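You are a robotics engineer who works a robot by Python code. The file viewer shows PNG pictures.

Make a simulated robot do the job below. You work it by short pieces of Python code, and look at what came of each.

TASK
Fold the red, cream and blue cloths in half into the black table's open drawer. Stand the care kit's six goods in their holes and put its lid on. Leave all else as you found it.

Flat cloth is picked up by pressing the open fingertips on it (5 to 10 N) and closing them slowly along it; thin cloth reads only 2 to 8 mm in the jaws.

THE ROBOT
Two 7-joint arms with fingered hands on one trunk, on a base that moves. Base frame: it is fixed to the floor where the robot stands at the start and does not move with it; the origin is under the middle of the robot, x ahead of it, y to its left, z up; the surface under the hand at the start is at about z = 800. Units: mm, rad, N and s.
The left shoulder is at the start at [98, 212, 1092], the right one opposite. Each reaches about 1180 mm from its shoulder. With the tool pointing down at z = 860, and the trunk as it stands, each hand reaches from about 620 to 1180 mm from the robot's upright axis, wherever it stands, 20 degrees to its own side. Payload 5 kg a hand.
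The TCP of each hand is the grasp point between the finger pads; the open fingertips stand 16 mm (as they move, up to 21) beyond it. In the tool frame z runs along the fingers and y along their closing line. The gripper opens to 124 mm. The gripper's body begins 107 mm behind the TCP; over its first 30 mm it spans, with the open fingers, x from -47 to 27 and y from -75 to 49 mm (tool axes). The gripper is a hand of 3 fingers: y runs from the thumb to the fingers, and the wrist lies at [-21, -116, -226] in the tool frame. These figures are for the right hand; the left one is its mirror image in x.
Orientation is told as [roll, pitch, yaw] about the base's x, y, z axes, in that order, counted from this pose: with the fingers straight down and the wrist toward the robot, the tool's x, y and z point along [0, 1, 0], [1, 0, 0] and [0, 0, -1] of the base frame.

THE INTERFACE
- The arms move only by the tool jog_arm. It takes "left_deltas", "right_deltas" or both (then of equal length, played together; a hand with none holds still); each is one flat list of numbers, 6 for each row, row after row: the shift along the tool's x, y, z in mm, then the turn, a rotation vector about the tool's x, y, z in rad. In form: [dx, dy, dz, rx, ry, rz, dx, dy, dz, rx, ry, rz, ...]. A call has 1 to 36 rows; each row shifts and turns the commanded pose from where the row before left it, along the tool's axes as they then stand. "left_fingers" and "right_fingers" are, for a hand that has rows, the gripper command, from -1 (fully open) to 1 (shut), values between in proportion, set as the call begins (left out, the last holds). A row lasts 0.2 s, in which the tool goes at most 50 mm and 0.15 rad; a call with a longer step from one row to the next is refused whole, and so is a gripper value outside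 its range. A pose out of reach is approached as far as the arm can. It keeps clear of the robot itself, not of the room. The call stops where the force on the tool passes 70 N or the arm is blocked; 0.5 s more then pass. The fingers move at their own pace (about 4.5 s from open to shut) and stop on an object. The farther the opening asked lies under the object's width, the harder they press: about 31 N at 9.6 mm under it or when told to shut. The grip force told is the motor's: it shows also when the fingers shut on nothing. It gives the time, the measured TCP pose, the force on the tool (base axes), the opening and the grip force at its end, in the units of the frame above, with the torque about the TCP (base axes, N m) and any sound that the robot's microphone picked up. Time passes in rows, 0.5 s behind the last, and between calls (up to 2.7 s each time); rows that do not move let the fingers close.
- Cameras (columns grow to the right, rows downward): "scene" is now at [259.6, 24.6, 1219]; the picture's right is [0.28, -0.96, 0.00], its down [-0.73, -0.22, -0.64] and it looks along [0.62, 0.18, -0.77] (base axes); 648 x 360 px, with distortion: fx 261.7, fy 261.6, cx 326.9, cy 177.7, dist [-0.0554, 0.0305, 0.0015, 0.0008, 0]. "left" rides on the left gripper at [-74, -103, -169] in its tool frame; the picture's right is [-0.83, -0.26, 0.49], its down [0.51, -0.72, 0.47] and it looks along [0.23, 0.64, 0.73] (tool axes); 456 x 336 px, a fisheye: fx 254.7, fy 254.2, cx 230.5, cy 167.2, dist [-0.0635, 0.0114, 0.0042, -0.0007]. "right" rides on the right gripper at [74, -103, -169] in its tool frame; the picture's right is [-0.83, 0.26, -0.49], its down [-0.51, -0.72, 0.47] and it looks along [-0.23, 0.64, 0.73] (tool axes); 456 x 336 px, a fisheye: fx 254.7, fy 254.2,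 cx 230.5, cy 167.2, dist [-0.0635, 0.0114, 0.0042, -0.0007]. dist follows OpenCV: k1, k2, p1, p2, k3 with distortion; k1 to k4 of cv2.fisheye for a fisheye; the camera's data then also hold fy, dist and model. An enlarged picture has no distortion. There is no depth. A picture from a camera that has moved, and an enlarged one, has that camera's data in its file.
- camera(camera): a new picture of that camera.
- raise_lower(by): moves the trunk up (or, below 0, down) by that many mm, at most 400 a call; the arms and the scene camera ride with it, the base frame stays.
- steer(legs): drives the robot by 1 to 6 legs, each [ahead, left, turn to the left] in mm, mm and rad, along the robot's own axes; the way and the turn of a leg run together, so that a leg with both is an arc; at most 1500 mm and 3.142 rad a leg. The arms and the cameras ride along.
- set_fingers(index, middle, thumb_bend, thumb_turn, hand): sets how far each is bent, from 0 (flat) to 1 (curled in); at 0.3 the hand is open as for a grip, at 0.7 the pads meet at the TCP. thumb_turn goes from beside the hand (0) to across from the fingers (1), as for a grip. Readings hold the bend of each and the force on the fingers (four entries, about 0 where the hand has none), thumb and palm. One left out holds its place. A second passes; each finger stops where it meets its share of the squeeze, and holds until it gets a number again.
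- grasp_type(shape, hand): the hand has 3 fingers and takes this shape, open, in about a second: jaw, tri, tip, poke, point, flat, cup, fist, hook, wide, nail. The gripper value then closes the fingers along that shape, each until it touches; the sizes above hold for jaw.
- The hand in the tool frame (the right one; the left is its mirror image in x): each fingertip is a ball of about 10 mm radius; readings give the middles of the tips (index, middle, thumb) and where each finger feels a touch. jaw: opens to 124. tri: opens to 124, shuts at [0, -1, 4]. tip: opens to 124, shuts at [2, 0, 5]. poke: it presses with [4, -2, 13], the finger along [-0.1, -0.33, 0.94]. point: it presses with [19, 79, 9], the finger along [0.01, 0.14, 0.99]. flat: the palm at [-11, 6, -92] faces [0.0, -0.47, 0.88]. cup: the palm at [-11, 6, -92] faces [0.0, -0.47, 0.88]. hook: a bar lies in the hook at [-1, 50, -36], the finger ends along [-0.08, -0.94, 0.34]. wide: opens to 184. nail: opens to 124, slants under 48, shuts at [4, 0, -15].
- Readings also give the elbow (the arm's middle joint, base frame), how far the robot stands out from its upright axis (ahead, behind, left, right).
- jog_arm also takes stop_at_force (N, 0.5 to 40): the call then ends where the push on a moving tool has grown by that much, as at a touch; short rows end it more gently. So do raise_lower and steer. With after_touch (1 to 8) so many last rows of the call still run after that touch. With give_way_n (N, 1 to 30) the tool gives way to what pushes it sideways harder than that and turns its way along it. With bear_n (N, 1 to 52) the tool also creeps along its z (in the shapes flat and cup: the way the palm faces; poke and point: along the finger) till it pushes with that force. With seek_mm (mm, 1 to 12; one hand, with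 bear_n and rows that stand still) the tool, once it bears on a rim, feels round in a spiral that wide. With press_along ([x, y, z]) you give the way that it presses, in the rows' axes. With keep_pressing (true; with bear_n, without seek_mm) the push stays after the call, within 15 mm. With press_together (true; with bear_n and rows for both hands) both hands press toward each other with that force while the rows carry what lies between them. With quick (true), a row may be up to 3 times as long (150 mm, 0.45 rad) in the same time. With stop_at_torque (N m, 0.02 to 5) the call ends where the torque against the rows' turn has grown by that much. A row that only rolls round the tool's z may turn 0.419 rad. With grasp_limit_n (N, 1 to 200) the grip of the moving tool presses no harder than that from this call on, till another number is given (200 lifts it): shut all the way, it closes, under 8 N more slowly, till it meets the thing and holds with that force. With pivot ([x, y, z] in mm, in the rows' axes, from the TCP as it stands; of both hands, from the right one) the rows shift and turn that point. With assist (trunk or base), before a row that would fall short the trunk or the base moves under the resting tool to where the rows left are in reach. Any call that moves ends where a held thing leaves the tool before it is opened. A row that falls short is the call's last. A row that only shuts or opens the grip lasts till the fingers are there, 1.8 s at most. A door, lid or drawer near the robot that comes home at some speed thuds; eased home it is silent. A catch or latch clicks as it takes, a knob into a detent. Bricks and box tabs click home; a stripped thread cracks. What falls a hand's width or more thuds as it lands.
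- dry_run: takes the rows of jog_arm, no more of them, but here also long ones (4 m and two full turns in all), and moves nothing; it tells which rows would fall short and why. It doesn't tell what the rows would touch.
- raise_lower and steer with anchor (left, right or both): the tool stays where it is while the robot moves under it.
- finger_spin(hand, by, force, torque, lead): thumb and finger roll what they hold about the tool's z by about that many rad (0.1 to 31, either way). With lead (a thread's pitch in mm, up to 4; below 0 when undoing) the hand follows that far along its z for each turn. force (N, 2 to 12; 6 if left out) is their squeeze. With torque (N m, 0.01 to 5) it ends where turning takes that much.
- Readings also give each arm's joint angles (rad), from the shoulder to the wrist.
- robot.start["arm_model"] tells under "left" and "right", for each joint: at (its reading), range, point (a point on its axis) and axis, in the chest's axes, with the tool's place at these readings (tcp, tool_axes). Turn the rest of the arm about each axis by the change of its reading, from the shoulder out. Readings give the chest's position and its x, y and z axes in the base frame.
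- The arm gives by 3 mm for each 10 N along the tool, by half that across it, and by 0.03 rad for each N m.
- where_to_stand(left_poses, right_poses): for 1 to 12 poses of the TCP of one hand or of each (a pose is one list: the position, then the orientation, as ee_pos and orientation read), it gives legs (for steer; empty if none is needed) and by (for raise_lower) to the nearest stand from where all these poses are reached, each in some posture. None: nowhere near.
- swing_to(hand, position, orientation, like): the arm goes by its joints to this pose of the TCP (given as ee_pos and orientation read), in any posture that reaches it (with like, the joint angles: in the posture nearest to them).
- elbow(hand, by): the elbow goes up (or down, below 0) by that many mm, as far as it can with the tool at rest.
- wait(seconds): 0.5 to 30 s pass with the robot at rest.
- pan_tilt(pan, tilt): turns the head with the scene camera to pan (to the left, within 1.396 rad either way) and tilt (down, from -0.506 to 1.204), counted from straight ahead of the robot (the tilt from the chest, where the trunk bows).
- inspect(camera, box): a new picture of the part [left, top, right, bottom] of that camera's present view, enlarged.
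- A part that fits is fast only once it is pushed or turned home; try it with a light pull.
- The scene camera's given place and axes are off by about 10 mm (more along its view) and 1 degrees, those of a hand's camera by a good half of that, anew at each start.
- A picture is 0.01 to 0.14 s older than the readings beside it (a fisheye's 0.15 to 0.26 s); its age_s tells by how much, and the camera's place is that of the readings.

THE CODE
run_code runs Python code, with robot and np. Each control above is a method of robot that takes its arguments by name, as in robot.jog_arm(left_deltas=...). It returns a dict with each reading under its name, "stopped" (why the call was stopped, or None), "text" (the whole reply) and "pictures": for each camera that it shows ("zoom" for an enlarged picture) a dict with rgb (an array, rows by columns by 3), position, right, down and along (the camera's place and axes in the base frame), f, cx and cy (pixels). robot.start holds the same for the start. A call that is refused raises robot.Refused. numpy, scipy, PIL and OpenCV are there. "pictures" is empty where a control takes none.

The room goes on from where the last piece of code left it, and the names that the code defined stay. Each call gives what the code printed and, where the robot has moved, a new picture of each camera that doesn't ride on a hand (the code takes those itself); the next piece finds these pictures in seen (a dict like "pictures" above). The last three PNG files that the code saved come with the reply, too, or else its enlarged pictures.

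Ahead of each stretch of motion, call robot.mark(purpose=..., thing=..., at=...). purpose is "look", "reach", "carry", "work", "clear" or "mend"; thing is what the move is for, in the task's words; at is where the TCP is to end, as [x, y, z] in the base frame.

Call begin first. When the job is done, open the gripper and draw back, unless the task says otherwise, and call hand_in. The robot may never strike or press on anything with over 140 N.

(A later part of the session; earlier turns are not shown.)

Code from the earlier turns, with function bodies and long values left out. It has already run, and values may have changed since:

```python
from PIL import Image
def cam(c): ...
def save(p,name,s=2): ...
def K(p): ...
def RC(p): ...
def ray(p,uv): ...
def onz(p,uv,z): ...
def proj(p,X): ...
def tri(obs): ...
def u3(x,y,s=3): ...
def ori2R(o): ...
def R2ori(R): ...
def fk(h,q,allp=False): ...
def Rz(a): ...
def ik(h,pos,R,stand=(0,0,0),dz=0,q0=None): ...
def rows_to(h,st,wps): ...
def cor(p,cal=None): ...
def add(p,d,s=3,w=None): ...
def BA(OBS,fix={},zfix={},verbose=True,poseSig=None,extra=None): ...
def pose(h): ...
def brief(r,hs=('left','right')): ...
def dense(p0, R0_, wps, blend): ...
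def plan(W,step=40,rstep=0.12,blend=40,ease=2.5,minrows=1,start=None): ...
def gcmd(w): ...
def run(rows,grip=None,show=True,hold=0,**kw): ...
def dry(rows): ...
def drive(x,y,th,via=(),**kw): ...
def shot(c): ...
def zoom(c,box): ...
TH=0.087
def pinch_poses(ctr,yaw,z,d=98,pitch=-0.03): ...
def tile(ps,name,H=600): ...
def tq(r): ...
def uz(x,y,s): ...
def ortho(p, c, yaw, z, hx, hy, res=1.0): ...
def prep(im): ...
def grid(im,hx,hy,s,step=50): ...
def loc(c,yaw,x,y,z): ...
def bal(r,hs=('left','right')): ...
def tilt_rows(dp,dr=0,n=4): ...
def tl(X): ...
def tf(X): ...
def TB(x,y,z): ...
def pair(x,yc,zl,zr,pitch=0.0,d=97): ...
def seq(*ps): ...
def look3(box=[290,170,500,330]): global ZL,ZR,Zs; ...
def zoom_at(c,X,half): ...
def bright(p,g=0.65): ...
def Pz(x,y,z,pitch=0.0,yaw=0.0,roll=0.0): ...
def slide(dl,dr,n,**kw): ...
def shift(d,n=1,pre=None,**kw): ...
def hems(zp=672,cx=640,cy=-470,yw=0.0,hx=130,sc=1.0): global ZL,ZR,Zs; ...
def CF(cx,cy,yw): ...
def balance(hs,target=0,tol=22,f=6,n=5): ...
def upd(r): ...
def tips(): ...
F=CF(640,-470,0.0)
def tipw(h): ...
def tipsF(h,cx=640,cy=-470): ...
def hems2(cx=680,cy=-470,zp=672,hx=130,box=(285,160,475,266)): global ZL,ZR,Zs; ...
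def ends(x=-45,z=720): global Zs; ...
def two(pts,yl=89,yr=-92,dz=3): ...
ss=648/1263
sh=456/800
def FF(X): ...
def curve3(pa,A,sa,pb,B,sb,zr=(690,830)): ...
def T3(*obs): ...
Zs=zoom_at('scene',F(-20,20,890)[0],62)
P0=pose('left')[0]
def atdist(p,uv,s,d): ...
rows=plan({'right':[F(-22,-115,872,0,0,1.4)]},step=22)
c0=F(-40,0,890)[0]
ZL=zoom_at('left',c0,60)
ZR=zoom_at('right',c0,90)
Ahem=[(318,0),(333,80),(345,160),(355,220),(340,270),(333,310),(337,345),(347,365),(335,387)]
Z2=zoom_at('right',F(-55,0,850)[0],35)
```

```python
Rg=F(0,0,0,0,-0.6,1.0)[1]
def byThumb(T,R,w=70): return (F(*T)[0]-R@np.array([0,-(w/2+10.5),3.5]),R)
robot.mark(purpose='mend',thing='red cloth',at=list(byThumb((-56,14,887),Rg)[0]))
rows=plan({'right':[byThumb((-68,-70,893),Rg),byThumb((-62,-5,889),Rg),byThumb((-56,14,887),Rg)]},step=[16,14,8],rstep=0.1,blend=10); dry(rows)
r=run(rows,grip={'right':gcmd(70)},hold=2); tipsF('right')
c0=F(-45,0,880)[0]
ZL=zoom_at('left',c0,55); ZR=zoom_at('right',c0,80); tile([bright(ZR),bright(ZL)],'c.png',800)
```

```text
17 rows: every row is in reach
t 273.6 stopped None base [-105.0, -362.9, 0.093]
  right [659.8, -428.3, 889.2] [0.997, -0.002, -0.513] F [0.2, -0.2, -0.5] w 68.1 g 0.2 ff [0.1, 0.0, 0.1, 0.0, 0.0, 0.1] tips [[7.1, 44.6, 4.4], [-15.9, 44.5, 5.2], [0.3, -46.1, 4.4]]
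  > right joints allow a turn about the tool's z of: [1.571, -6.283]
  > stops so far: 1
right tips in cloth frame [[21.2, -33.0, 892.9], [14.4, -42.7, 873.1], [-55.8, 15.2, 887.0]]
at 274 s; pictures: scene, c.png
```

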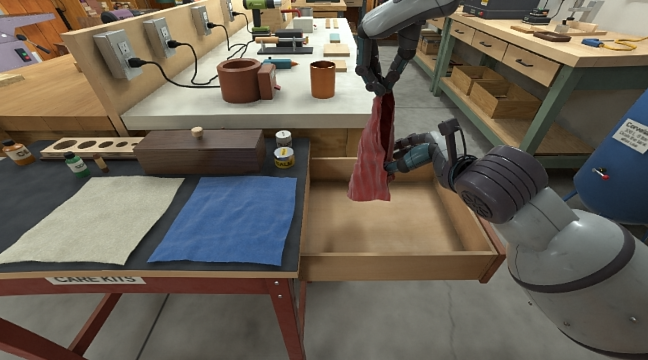

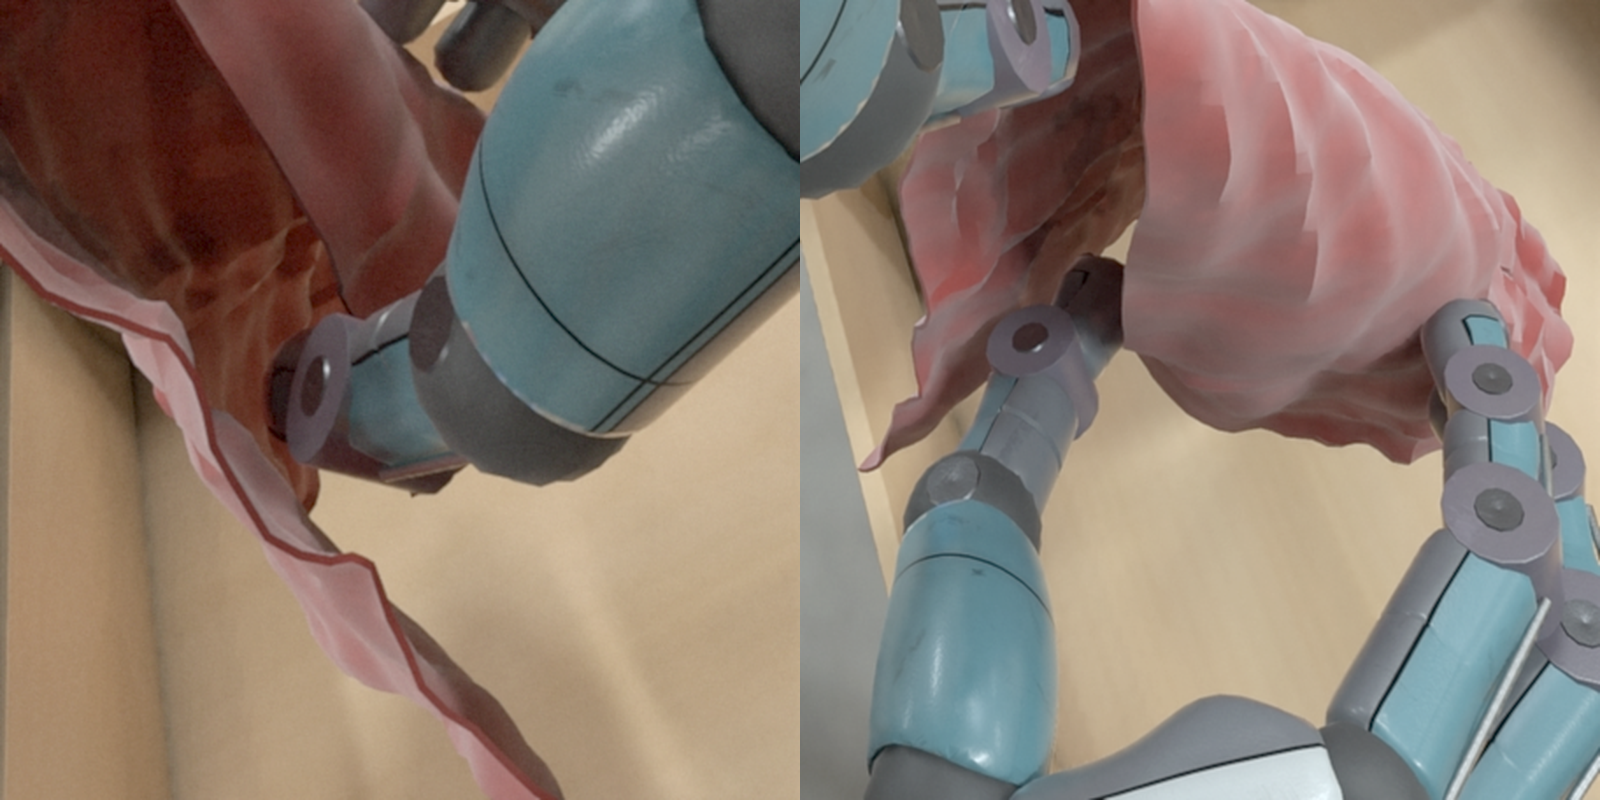

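```python
Rg2=F(0,0,0,0,-0.85,1.0)[1]
rows=plan({'right':[byThumb((-54,27,885),F(0,0,0,0,-0.72,1.0)[1]),byThumb((-42,37,883),Rg2)]},step=7,rstep=0.07,blend=6); dry(rows)
r=run(rows,hold=2,show=False); tipsF('right')
c0=F(-40,15,880)[0]
ZL=zoom_at('left',c0,55); ZR=zoom_at('right',c0,80); tile([bright(ZR),bright(ZL)],'c.png',800)
```

```text
7 rows: every row is in reach
right tips in cloth frame [[21.4, -27.9, 887.9], [12.6, -35.5, 868.1], [-41.3, 37.7, 882.4]]
at 278 s; pictures: scene, c.png
```

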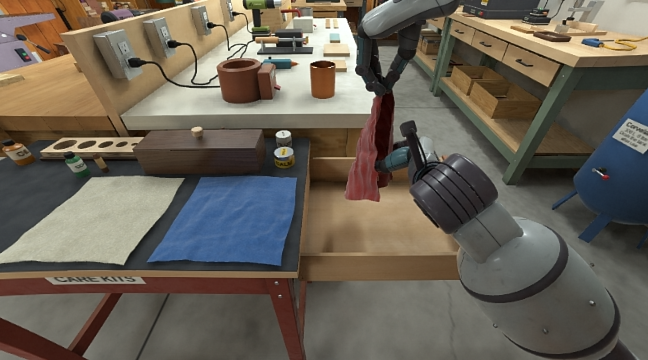

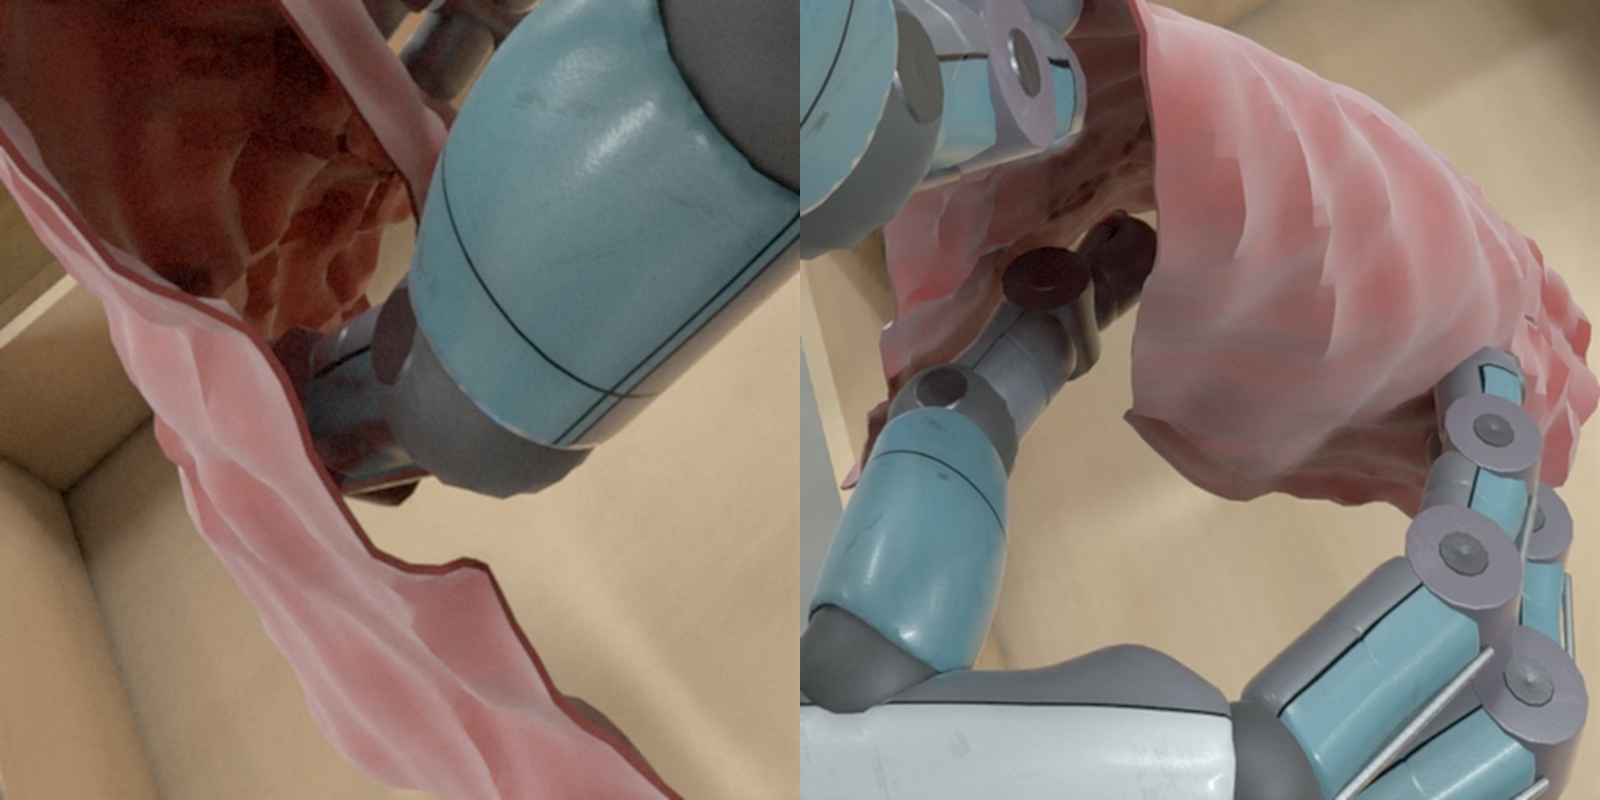

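```python
robot.mark(purpose='mend',thing='red cloth',at=list(F(-24,-9,878)[0]))
rows=plan({'right':[(F(-24,-9,879)[0],Rg2)]},step=3,minrows=8)
r=run(rows,grip={'right':1},hold=7); tipsF('right')
c0=F(-30,0,880)[0]
ZL=zoom_at('left',c0,55); ZR=zoom_at('right',c0,80); tile([bright(ZR),bright(ZL)],'c.png',800)
```

```text
t 284.0 stopped None base [-105.1, -362.9, 0.093]
  right [655.5, -422.6, 879.4] [0.998, -0.005, -0.768] F [0.3, 0.2, -0.1] w 0.0 g 30.8 ff [0.0, 0.0, 0.0, 0.0, 0.1, 0.0] tips [[9.3, 3.8, 5.5], [-16.7, -1.4, 2.8], [0.1, -9.3, 4.0]]
  > right joints allow a turn about the tool's z of: [1.222, -6.109]
  > stops so far: 1
right tips in cloth frame [[-13.9, -4.5, 884.3], [-29.6, -11.4, 863.8], [-27.2, 1.3, 877.3]]
at 284 s; pictures: scene, c.png
```

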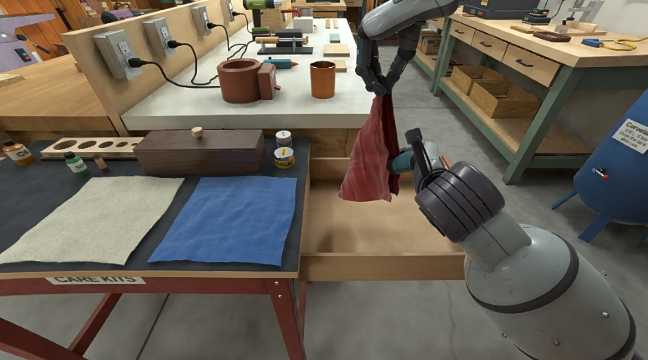

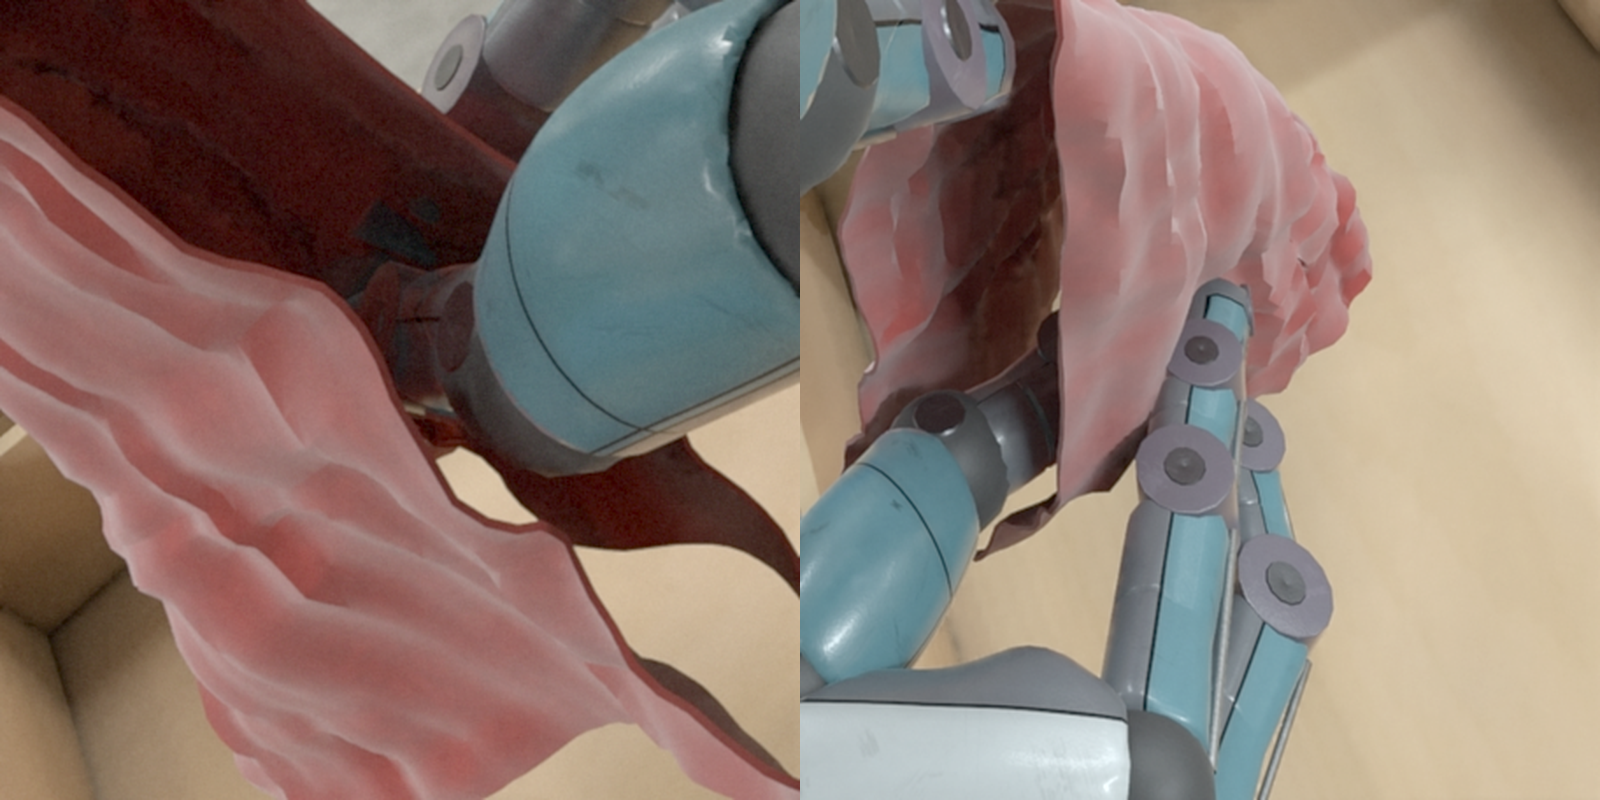

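```python
robot.mark(purpose='mend',thing='red cloth',at=list(F(-50,88,975)[0]))
WL=[];WR=[]
for t in (0.25,0.5,0.75,1.0):
    a=0.16+(1.47-0.16)*t**1.2; D=172+5*t
    c=np.array([-22-28*t,6-4*t,964+3*t]); e=np.array([0,np.sin(a),np.cos(a)])*D/2
    WL.append(F(*(c+e),0,1.5*max(0,1-1.25*t),-0.15-0.2*t)); WR.append(F(*(c-e),0,-0.85*(1-t),1.0-0.9*t))
rows=plan({'left':WL,'right':WR},step=16,rstep=0.11,blend=20); dry(rows)
r=run(rows,hold=3)
c0=F(-50,0,860)[0]
ZL=zoom_at('left',c0,120); ZR=zoom_at('right',c0,120); tile([bright(ZR),bright(ZL)],'c.png',800)
Zs=zoom_at('scene',F(-50,0,860)[0],75); tile([bright(Zs)],'a.png',700)
```

```text
19 rows: every row is in reach
t 288.5 stopped None base [-105.0, -362.9, 0.093]
  left [620.3, -328.0, 975.6] [-0.353, 0.003, 0.091] F [0.3, -3.3, 0.3] w 0.0 g 30.9 ff [0.0, 0.0, 0.0, 0.0, 0.0, 0.0] tips [[-9.2, 4.4, 4.8], [9.5, 4.4, 5.4], [-2.1, -10.2, 4.3]]
  right [636.0, -502.8, 957.4] [0.096, 0.0, 0.091] F [-0.3, 3.2, -0.9] w 0.0 g 31.0 ff [0.1, 0.0, 0.0, 0.0, 0.0, 0.1] tips [[8.7, 4.8, 4.6], [-17.7, 0.5, 2.4], [-1.1, -7.0, 3.5]]
  > left joints allow a turn about the tool's z of: [4.014, -2.443]
  > right joints allow a turn about the tool's z of: [2.094, -3.84]
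  > stops so far: 1
at 290 s; pictures: scene, c.png, a.png
```

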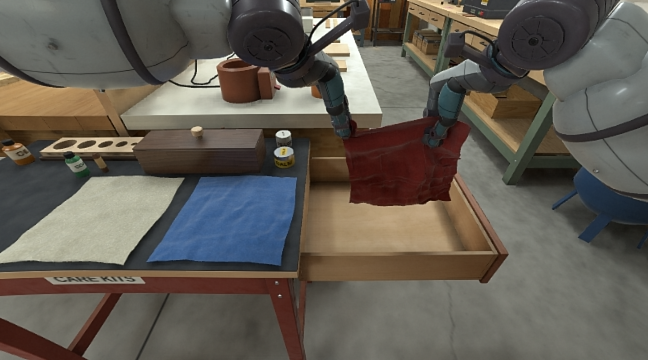

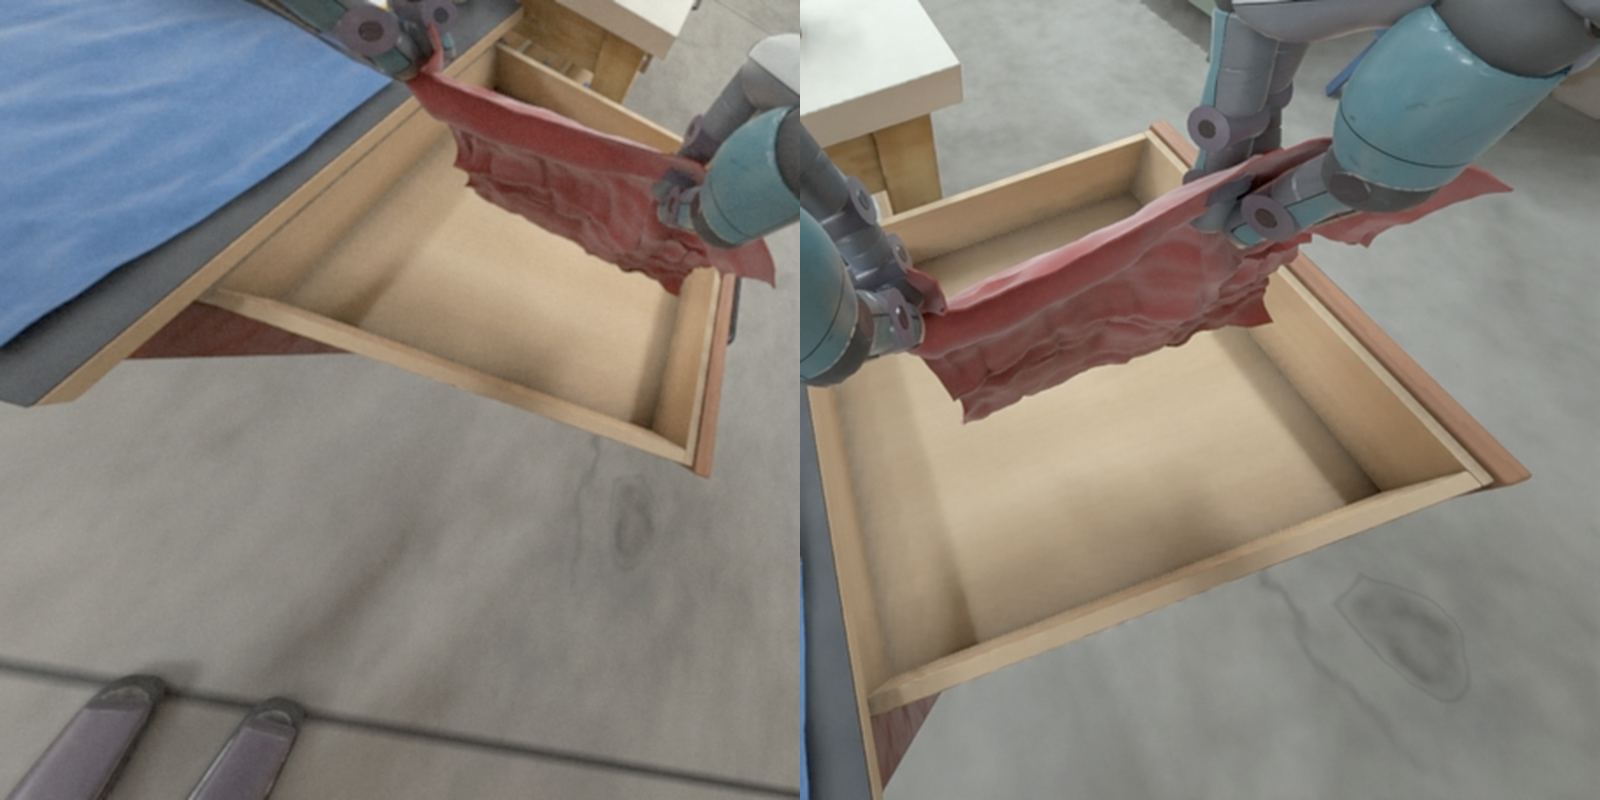

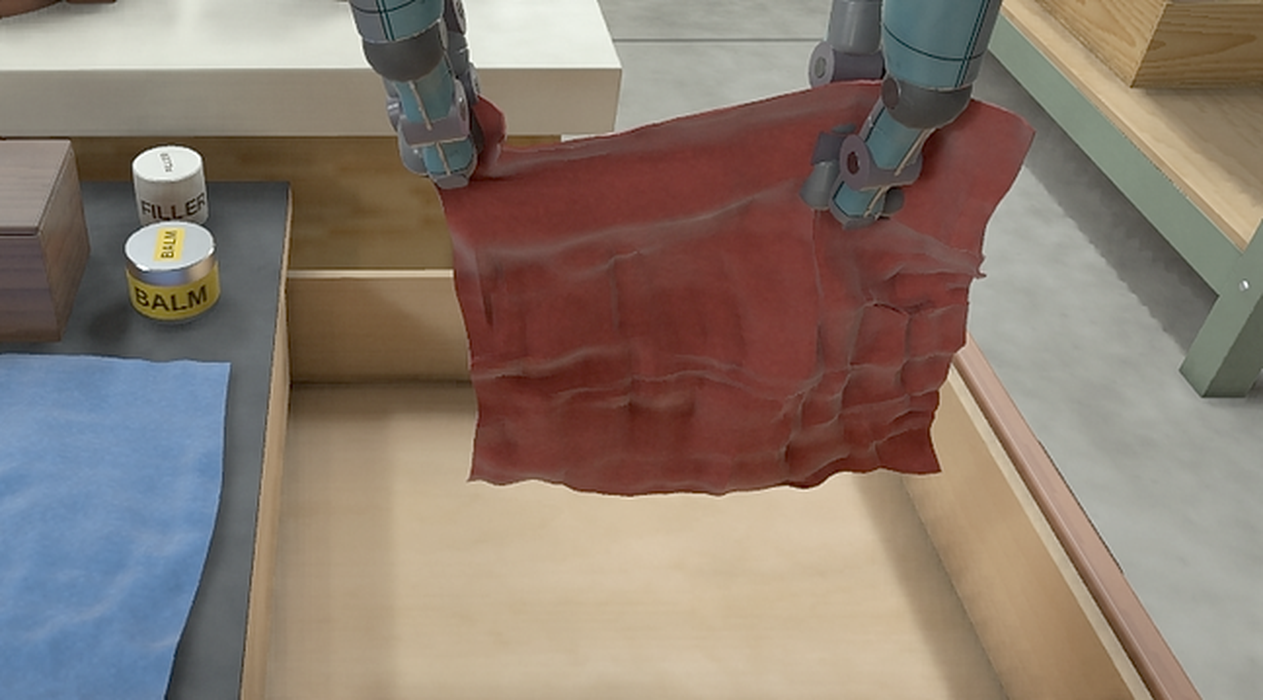

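```python
T3((Zs,(470,480),ss),(ZL,(165,422),sh),(ZR,(467,185),sh))
T3((Zs,(940,470),ss),(ZL,(470,321),sh),(ZR,(678,295),sh))
T3((Zs,(1035,130),ss),(ZL,(712,188),sh),(ZR,(775,287),sh))
T3((Zs,(985,275),ss),(ZL,(510,240),sh))
curve3(Zs,[(540,480),(620,494),(720,494),(800,487),(870,468)],ss,ZL,[(165,422),(220,398),(280,372),(340,350),(385,345),(425,322),(470,321)],sh,zr=(680,900))
print('hem A'); curve3(Zs,[(520,150),(600,135),(700,110),(780,93),(850,82)],ss,ZL,[(145,305),(200,275),(260,243),(330,210),(390,182),(460,155),(520,140)],sh,zr=(900,1050))
tipsF('left');tipsF('right')
tile([bright(zoom_at('scene',F(-45,-100,860)[0],36))],'a.png',700)
```

```text
[-54.   72.2 784.5] (array([ 4.7,  6.9, 11.3]),)
[ -63.1 -165.4  793.9] (array([0.9, 3.5, 2.7]),)
[ -99.5 -123.8 1005.6] (array([0.4, 1.8, 1.8]),)
[ -59.1 -145.9  907.8] (array([7., 7.]),)
(540, 480) [-57.   34.2 781.5] 0.1
(620, 494) [-49.9 -10.5 764. ] 0.1
(720, 494) [-47.3 -64.4 761.5] 0.1
(800, 487) [ -56.4 -101.1  776. ] 0.1
(870, 468) [ -55.5 -134.2  789. ] 0.1
hem A
(520, 150) [-59.4  60.  975. ] 0.2
(600, 135) [-55.9  27.2 980. ] 0.3
(700, 110) [-55.3 -12.1 991. ] 0.3
(780, 93) [-56.3 -42.4 999. ] 0.5
(850, 82) [ -57.7  -68.5 1004.5] 0.4
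left tips in cloth frame [[-46.1, 79.1, 974.3], [-46.2, 96.4, 967.2], [-60.7, 85.8, 972.3]]
right tips in cloth frame [[-45.3, -77.0, 953.7], [-49.5, -103.5, 953.3], [-57.1, -86.9, 953.8]]
at 290 s; pictures: a.png
```

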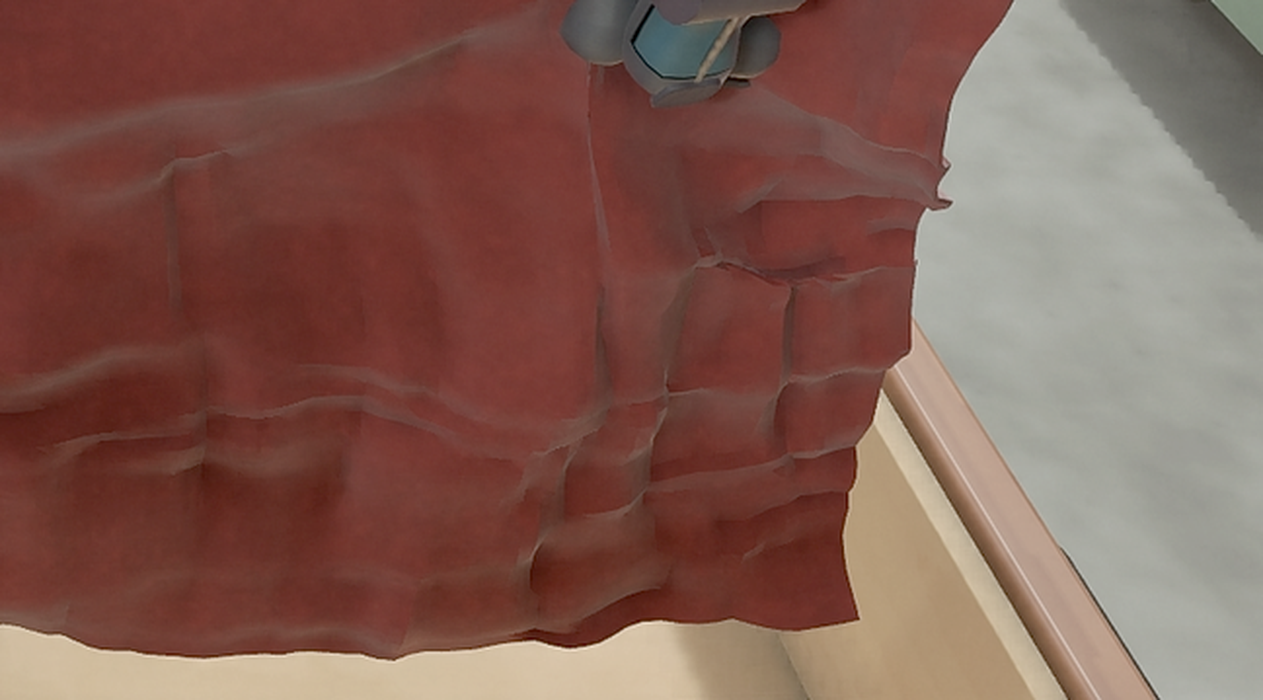

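```python
robot.mark(purpose='work',thing='red cloth',at=list(F(92,86,775)[0]))
def two2(pts,yl=86,yr=-87):
    return {'left':[F(x,yl,z,p,0,-0.18) for x,z,p in pts],'right':[F(x,yr,z-10,p,0,0.1) for x,z,p in pts]}
rows=plan(two2([(-48,895,0.0),(8,852,0.1),(55,810,0.12),(92,778,0.1)]),step=[18,12,12,12],blend=20); dry(rows)
r=run(rows,hold=2)
im=hems2(680,hx=130,box=(290,140,460,250)); Image.fromarray(im).save('a.png')
tile([ZR,ZL],'c.png',800); tile([Zs],'b.png',700)
```

```text
23 rows: every row is in reach
t 295.2 stopped None base [-105.1, -362.9, 0.093]
  left [763.5, -319.7, 779.0] [-0.183, 0.096, 0.084] F [0.1, -2.5, 0.5] w 0.0 g 31.2 ff [0.0, 0.0, 0.1, 0.1, 0.0, 0.0] tips [[-9.2, 4.4, 4.8], [9.5, 4.4, 5.4], [-1.4, -9.2, 4.0]]
  right [776.6, -490.1, 768.3] [0.105, 0.108, 0.091] F [-0.2, 2.5, -0.8] w 0.0 g 31.0 ff [0.0, 0.0, 0.0, 0.0, 0.0, 0.0] tips [[9.3, 5.5, 5.7], [-17.7, 0.5, 2.4], [-1.1, -7.0, 3.5]]
  > left joints allow a turn about the tool's z of: [2.443, -2.269]
  > right joints allow a turn about the tool's z of: [2.618, -2.618]
  > stops so far: 1
at 296 s; pictures: scene, a.png, c.png, b.png
```

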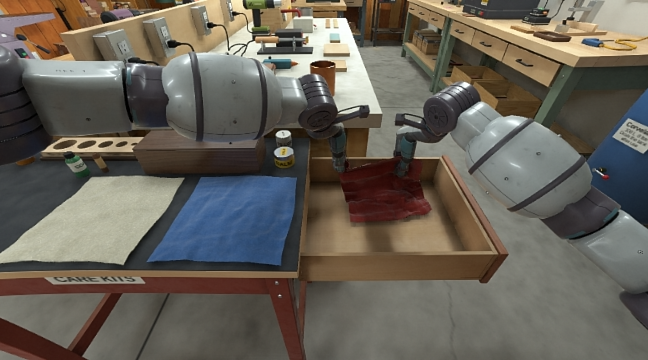

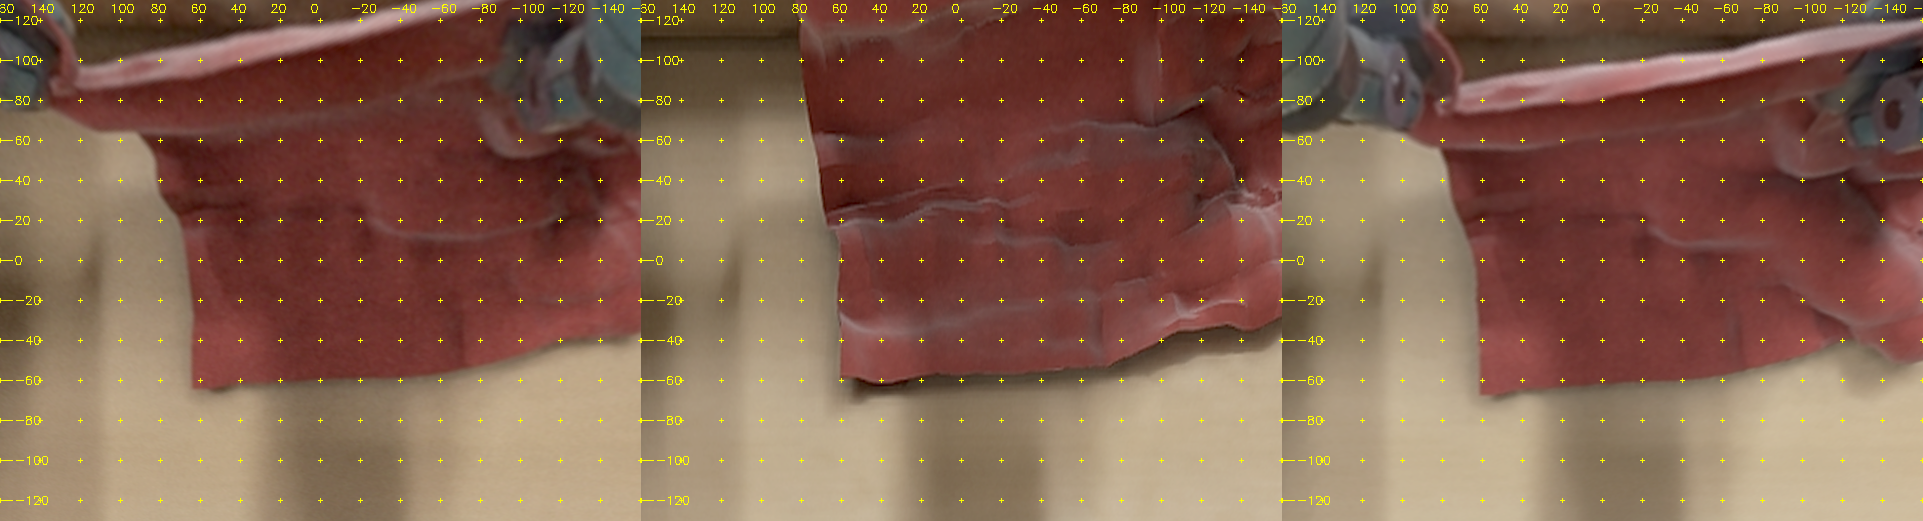

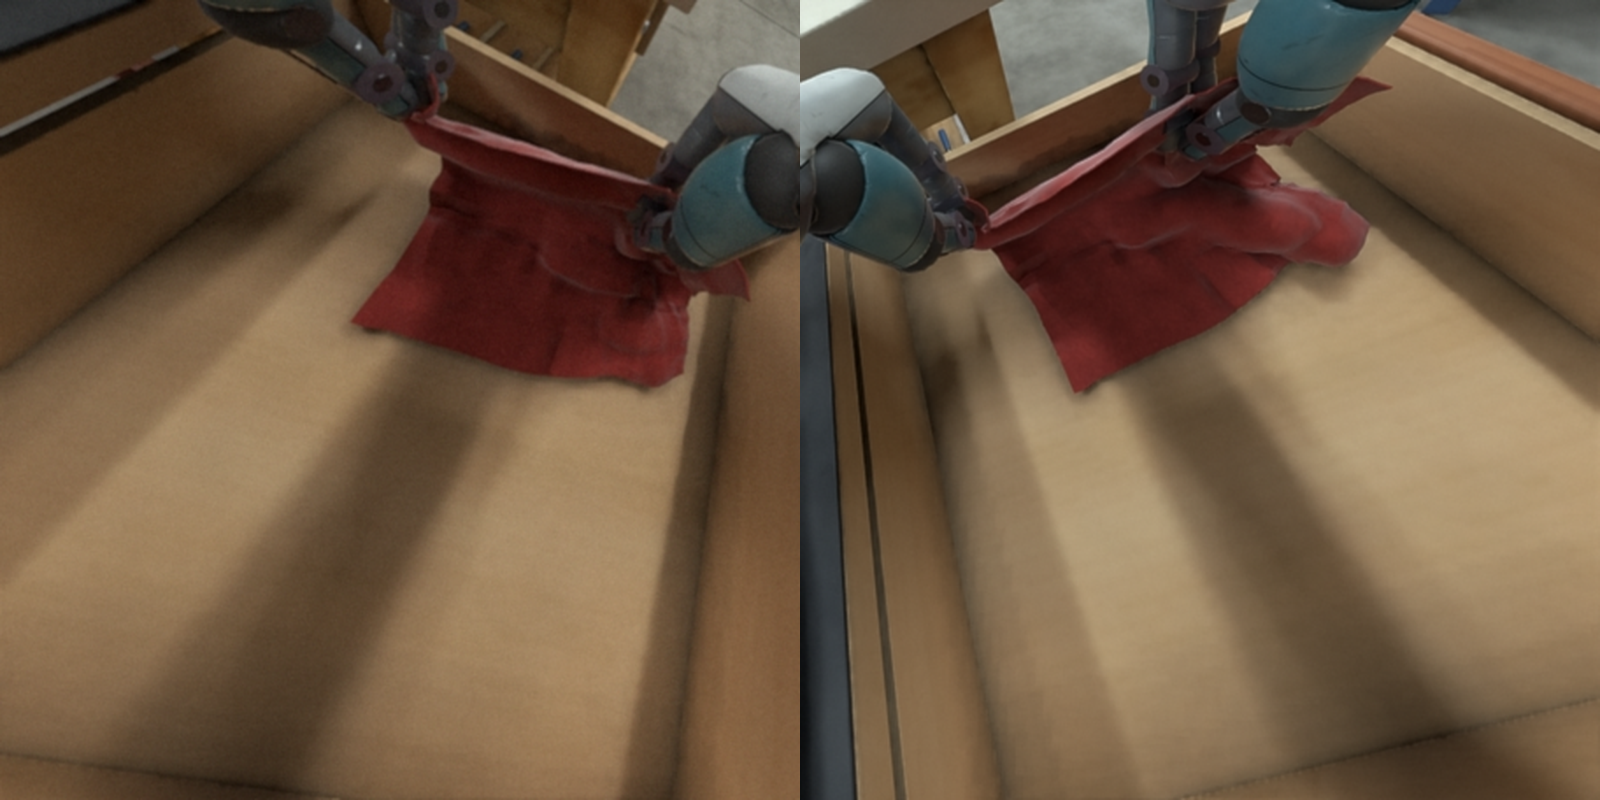

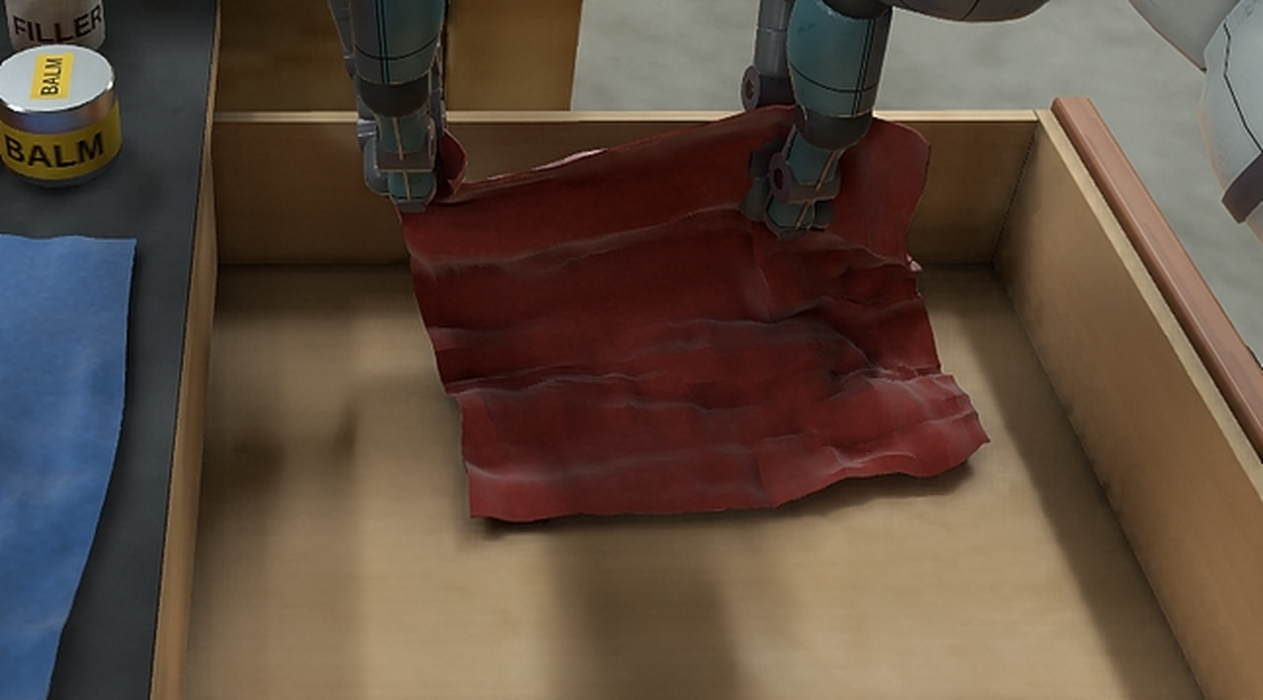

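```python
robot.mark(purpose='work',thing='red cloth',at=list(F(-5,55,696)[0]))
W={'left':[F(66,74,770,0.0,0.05,-0.18),F(28,62,745,-0.1,0.1,-0.18),F(2,57,715,-0.18,0.12,-0.18)],
   'right':[F(86,-97,757,0.0,0.05,0.1),F(68,-104,735,-0.1,0.1,0.1),F(52,-107,714,-0.18,0.12,0.1)]}
rows=plan(W,step=10,blend=20); dry(rows)
r=run(rows,hold=2)
def hems3(cx=670,cy=-520,zp=672,hx=110,box=(300,160,460,250),half=125):
    global ZL,ZR,Zs
    c0=TB(cx,cy,675)
    ZL=zoom_at('left',c0,half);ZR=zoom_at('right',c0,half);Zs=zoom_at('scene',c0,45)
    return np.hstack([grid(bright({'rgb':ortho(p,c0[:2],TH,zp,hx,160,res=0.5)}),hx,160,1.0,step=20) for p in (ZR,Zs,ZL)])
im=hems3(); Image.fromarray(im).save('a.png')
tile([ZR,ZL],'c.png',800)
```

```text
15 rows: every row is in reach
t 299.2 stopped None base [-105.1, -362.9, 0.093]
  left [674.8, -355.7, 714.7] [-0.18, -0.177, 0.206] F [0.8, -2.5, 1.3] w 0.0 g 31.0 ff [0.0, 0.0, 0.1, 0.0, 0.0, 0.1] tips [[-9.2, 4.4, 4.8], [9.5, 4.4, 5.4], [-2.1, -9.6, 4.6]]
  right [739.8, -514.5, 713.7] [0.096, -0.185, 0.204] F [-0.8, 2.8, -1.1] w 0.0 g 30.9 ff [0.0, 0.0, 0.0, 0.0, 0.1, 0.0] tips [[9.8, 3.9, 4.6], [-17.7, 0.5, 2.4], [-2.0, -6.8, 3.3]]
  > left joints allow a turn about the tool's z of: [6.283, -1.571]
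  > right joints allow a turn about the tool's z of: [1.396, -3.491]
  > stops so far: 1
at 299 s; pictures: scene, a.png, c.png
```

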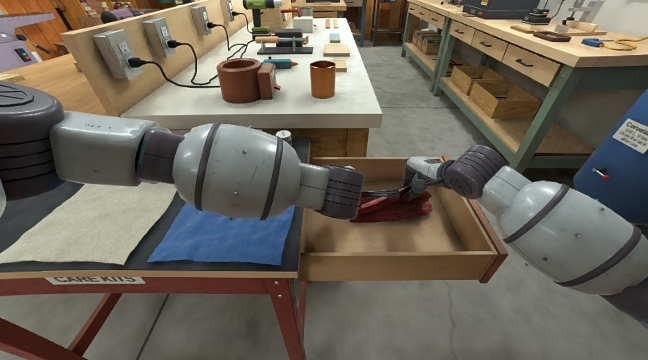

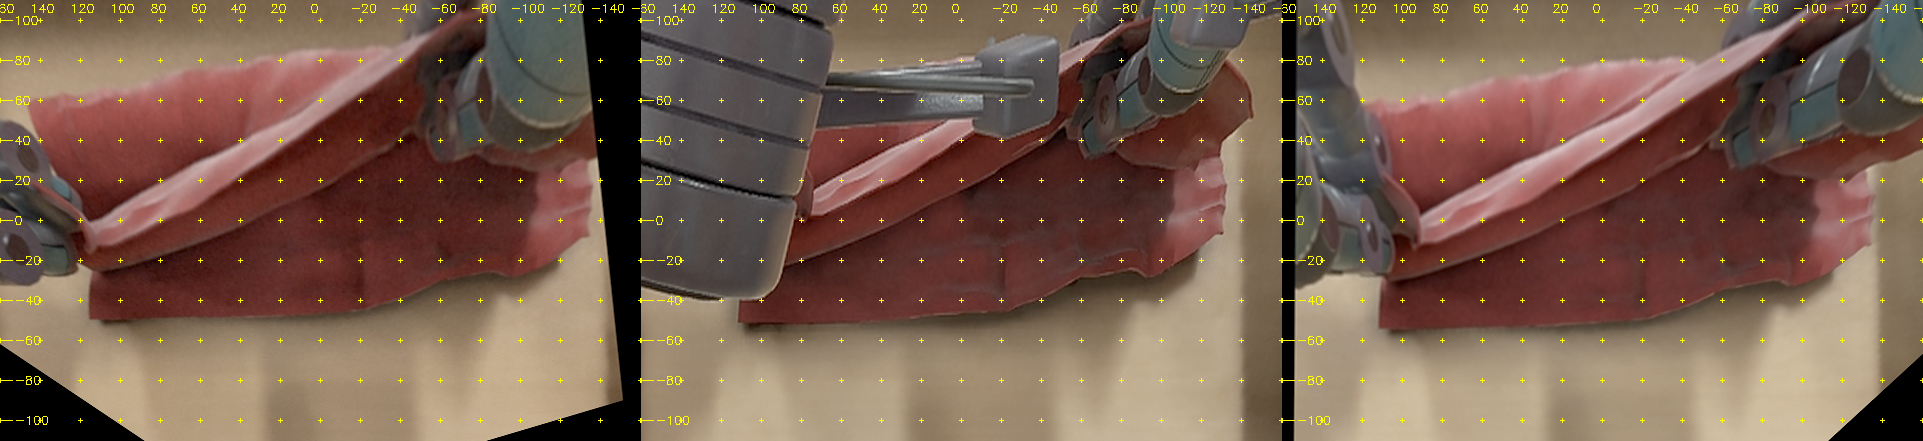

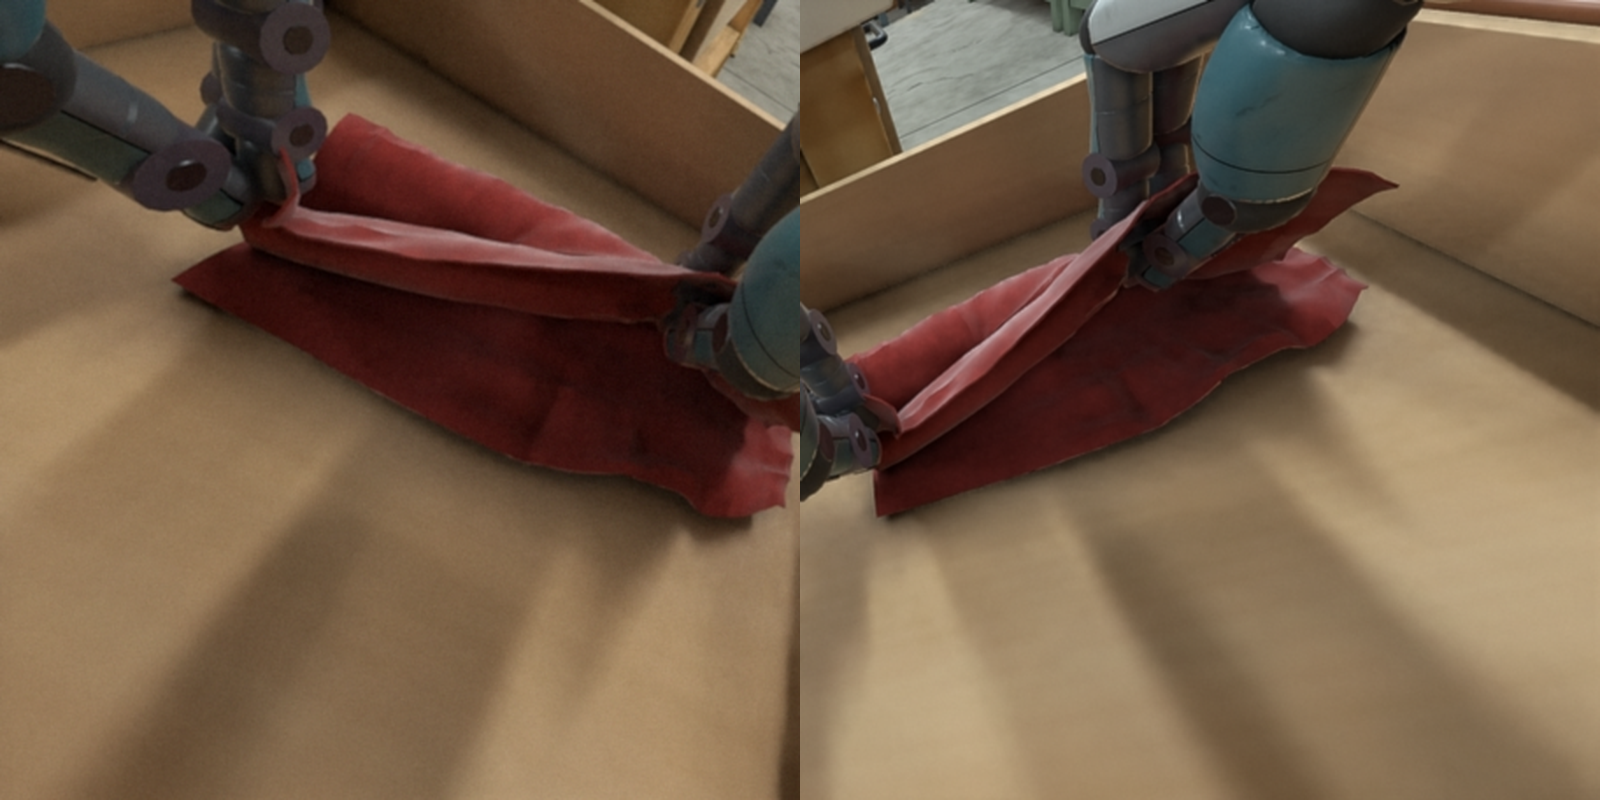

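```python
W={'left':[F(7,57,696,-0.18,0.12,-0.18)],'right':[F(57,-106,700,-0.18,0.12,0.1)]}
r=run(plan(W,step=5),stop_at_force=3); tipsF('left');tipsF('right')
r=run({'left':np.zeros((5,6)),'right':np.zeros((5,6))},grip={'left':gcmd(44),'right':gcmd(56)},show=False)
im=hems3(); Image.fromarray(im).save('a.png')
tile([ZR,ZL],'c.png',800); tipsF('left');tipsF('right')
```

```text
t 300.9 stopped None base [-105.1, -362.9, 0.093]
  left [681.1, -355.0, 697.2] [-0.18, -0.177, 0.206] F [0.6, -2.1, 2.5] w 0.0 g 30.8 ff [0.0, 0.0, 0.0, 0.0, 0.0, 0.0] tips [[-9.2, 4.4, 4.8], [9.5, 4.4, 5.4], [-2.1, -9.6, 4.6]]
  right [744.6, -513.6, 700.1] [0.098, -0.185, 0.204] F [-1.0, 2.6, -1.1] w 0.0 g 31.6 ff [0.0, 0.0, 0.0, 0.0, 0.1, 0.0] tips [[9.8, 3.9, 4.6], [-17.7, 0.5, 2.4], [-2.0, -6.8, 3.3]]
  > left joints allow a turn about the tool's z of: [6.283, -1.571]
  > right joints allow a turn about the tool's z of: [1.396, -3.491]
  > stops so far: 1
left tips in cloth frame [[13.7, 47.9, 694.9], [12.2, 66.1, 691.1], [-0.6, 53.3, 691.4]]
right tips in cloth frame [[60.4, -95.7, 697.3], [60.4, -123.5, 696.1], [51.3, -108.7, 695.4]]
left tips in cloth frame [[40.6, 52.5, 698.8], [39.3, 76.8, 694.2], [-24.2, 53.1, 685.4]]
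right tips in cloth frame [[94.9, -93.5, 703.5], [96.9, -117.3, 701.2], [19.5, -111.0, 690.3]]
at 303 s; pictures: scene, a.png, c.png
```

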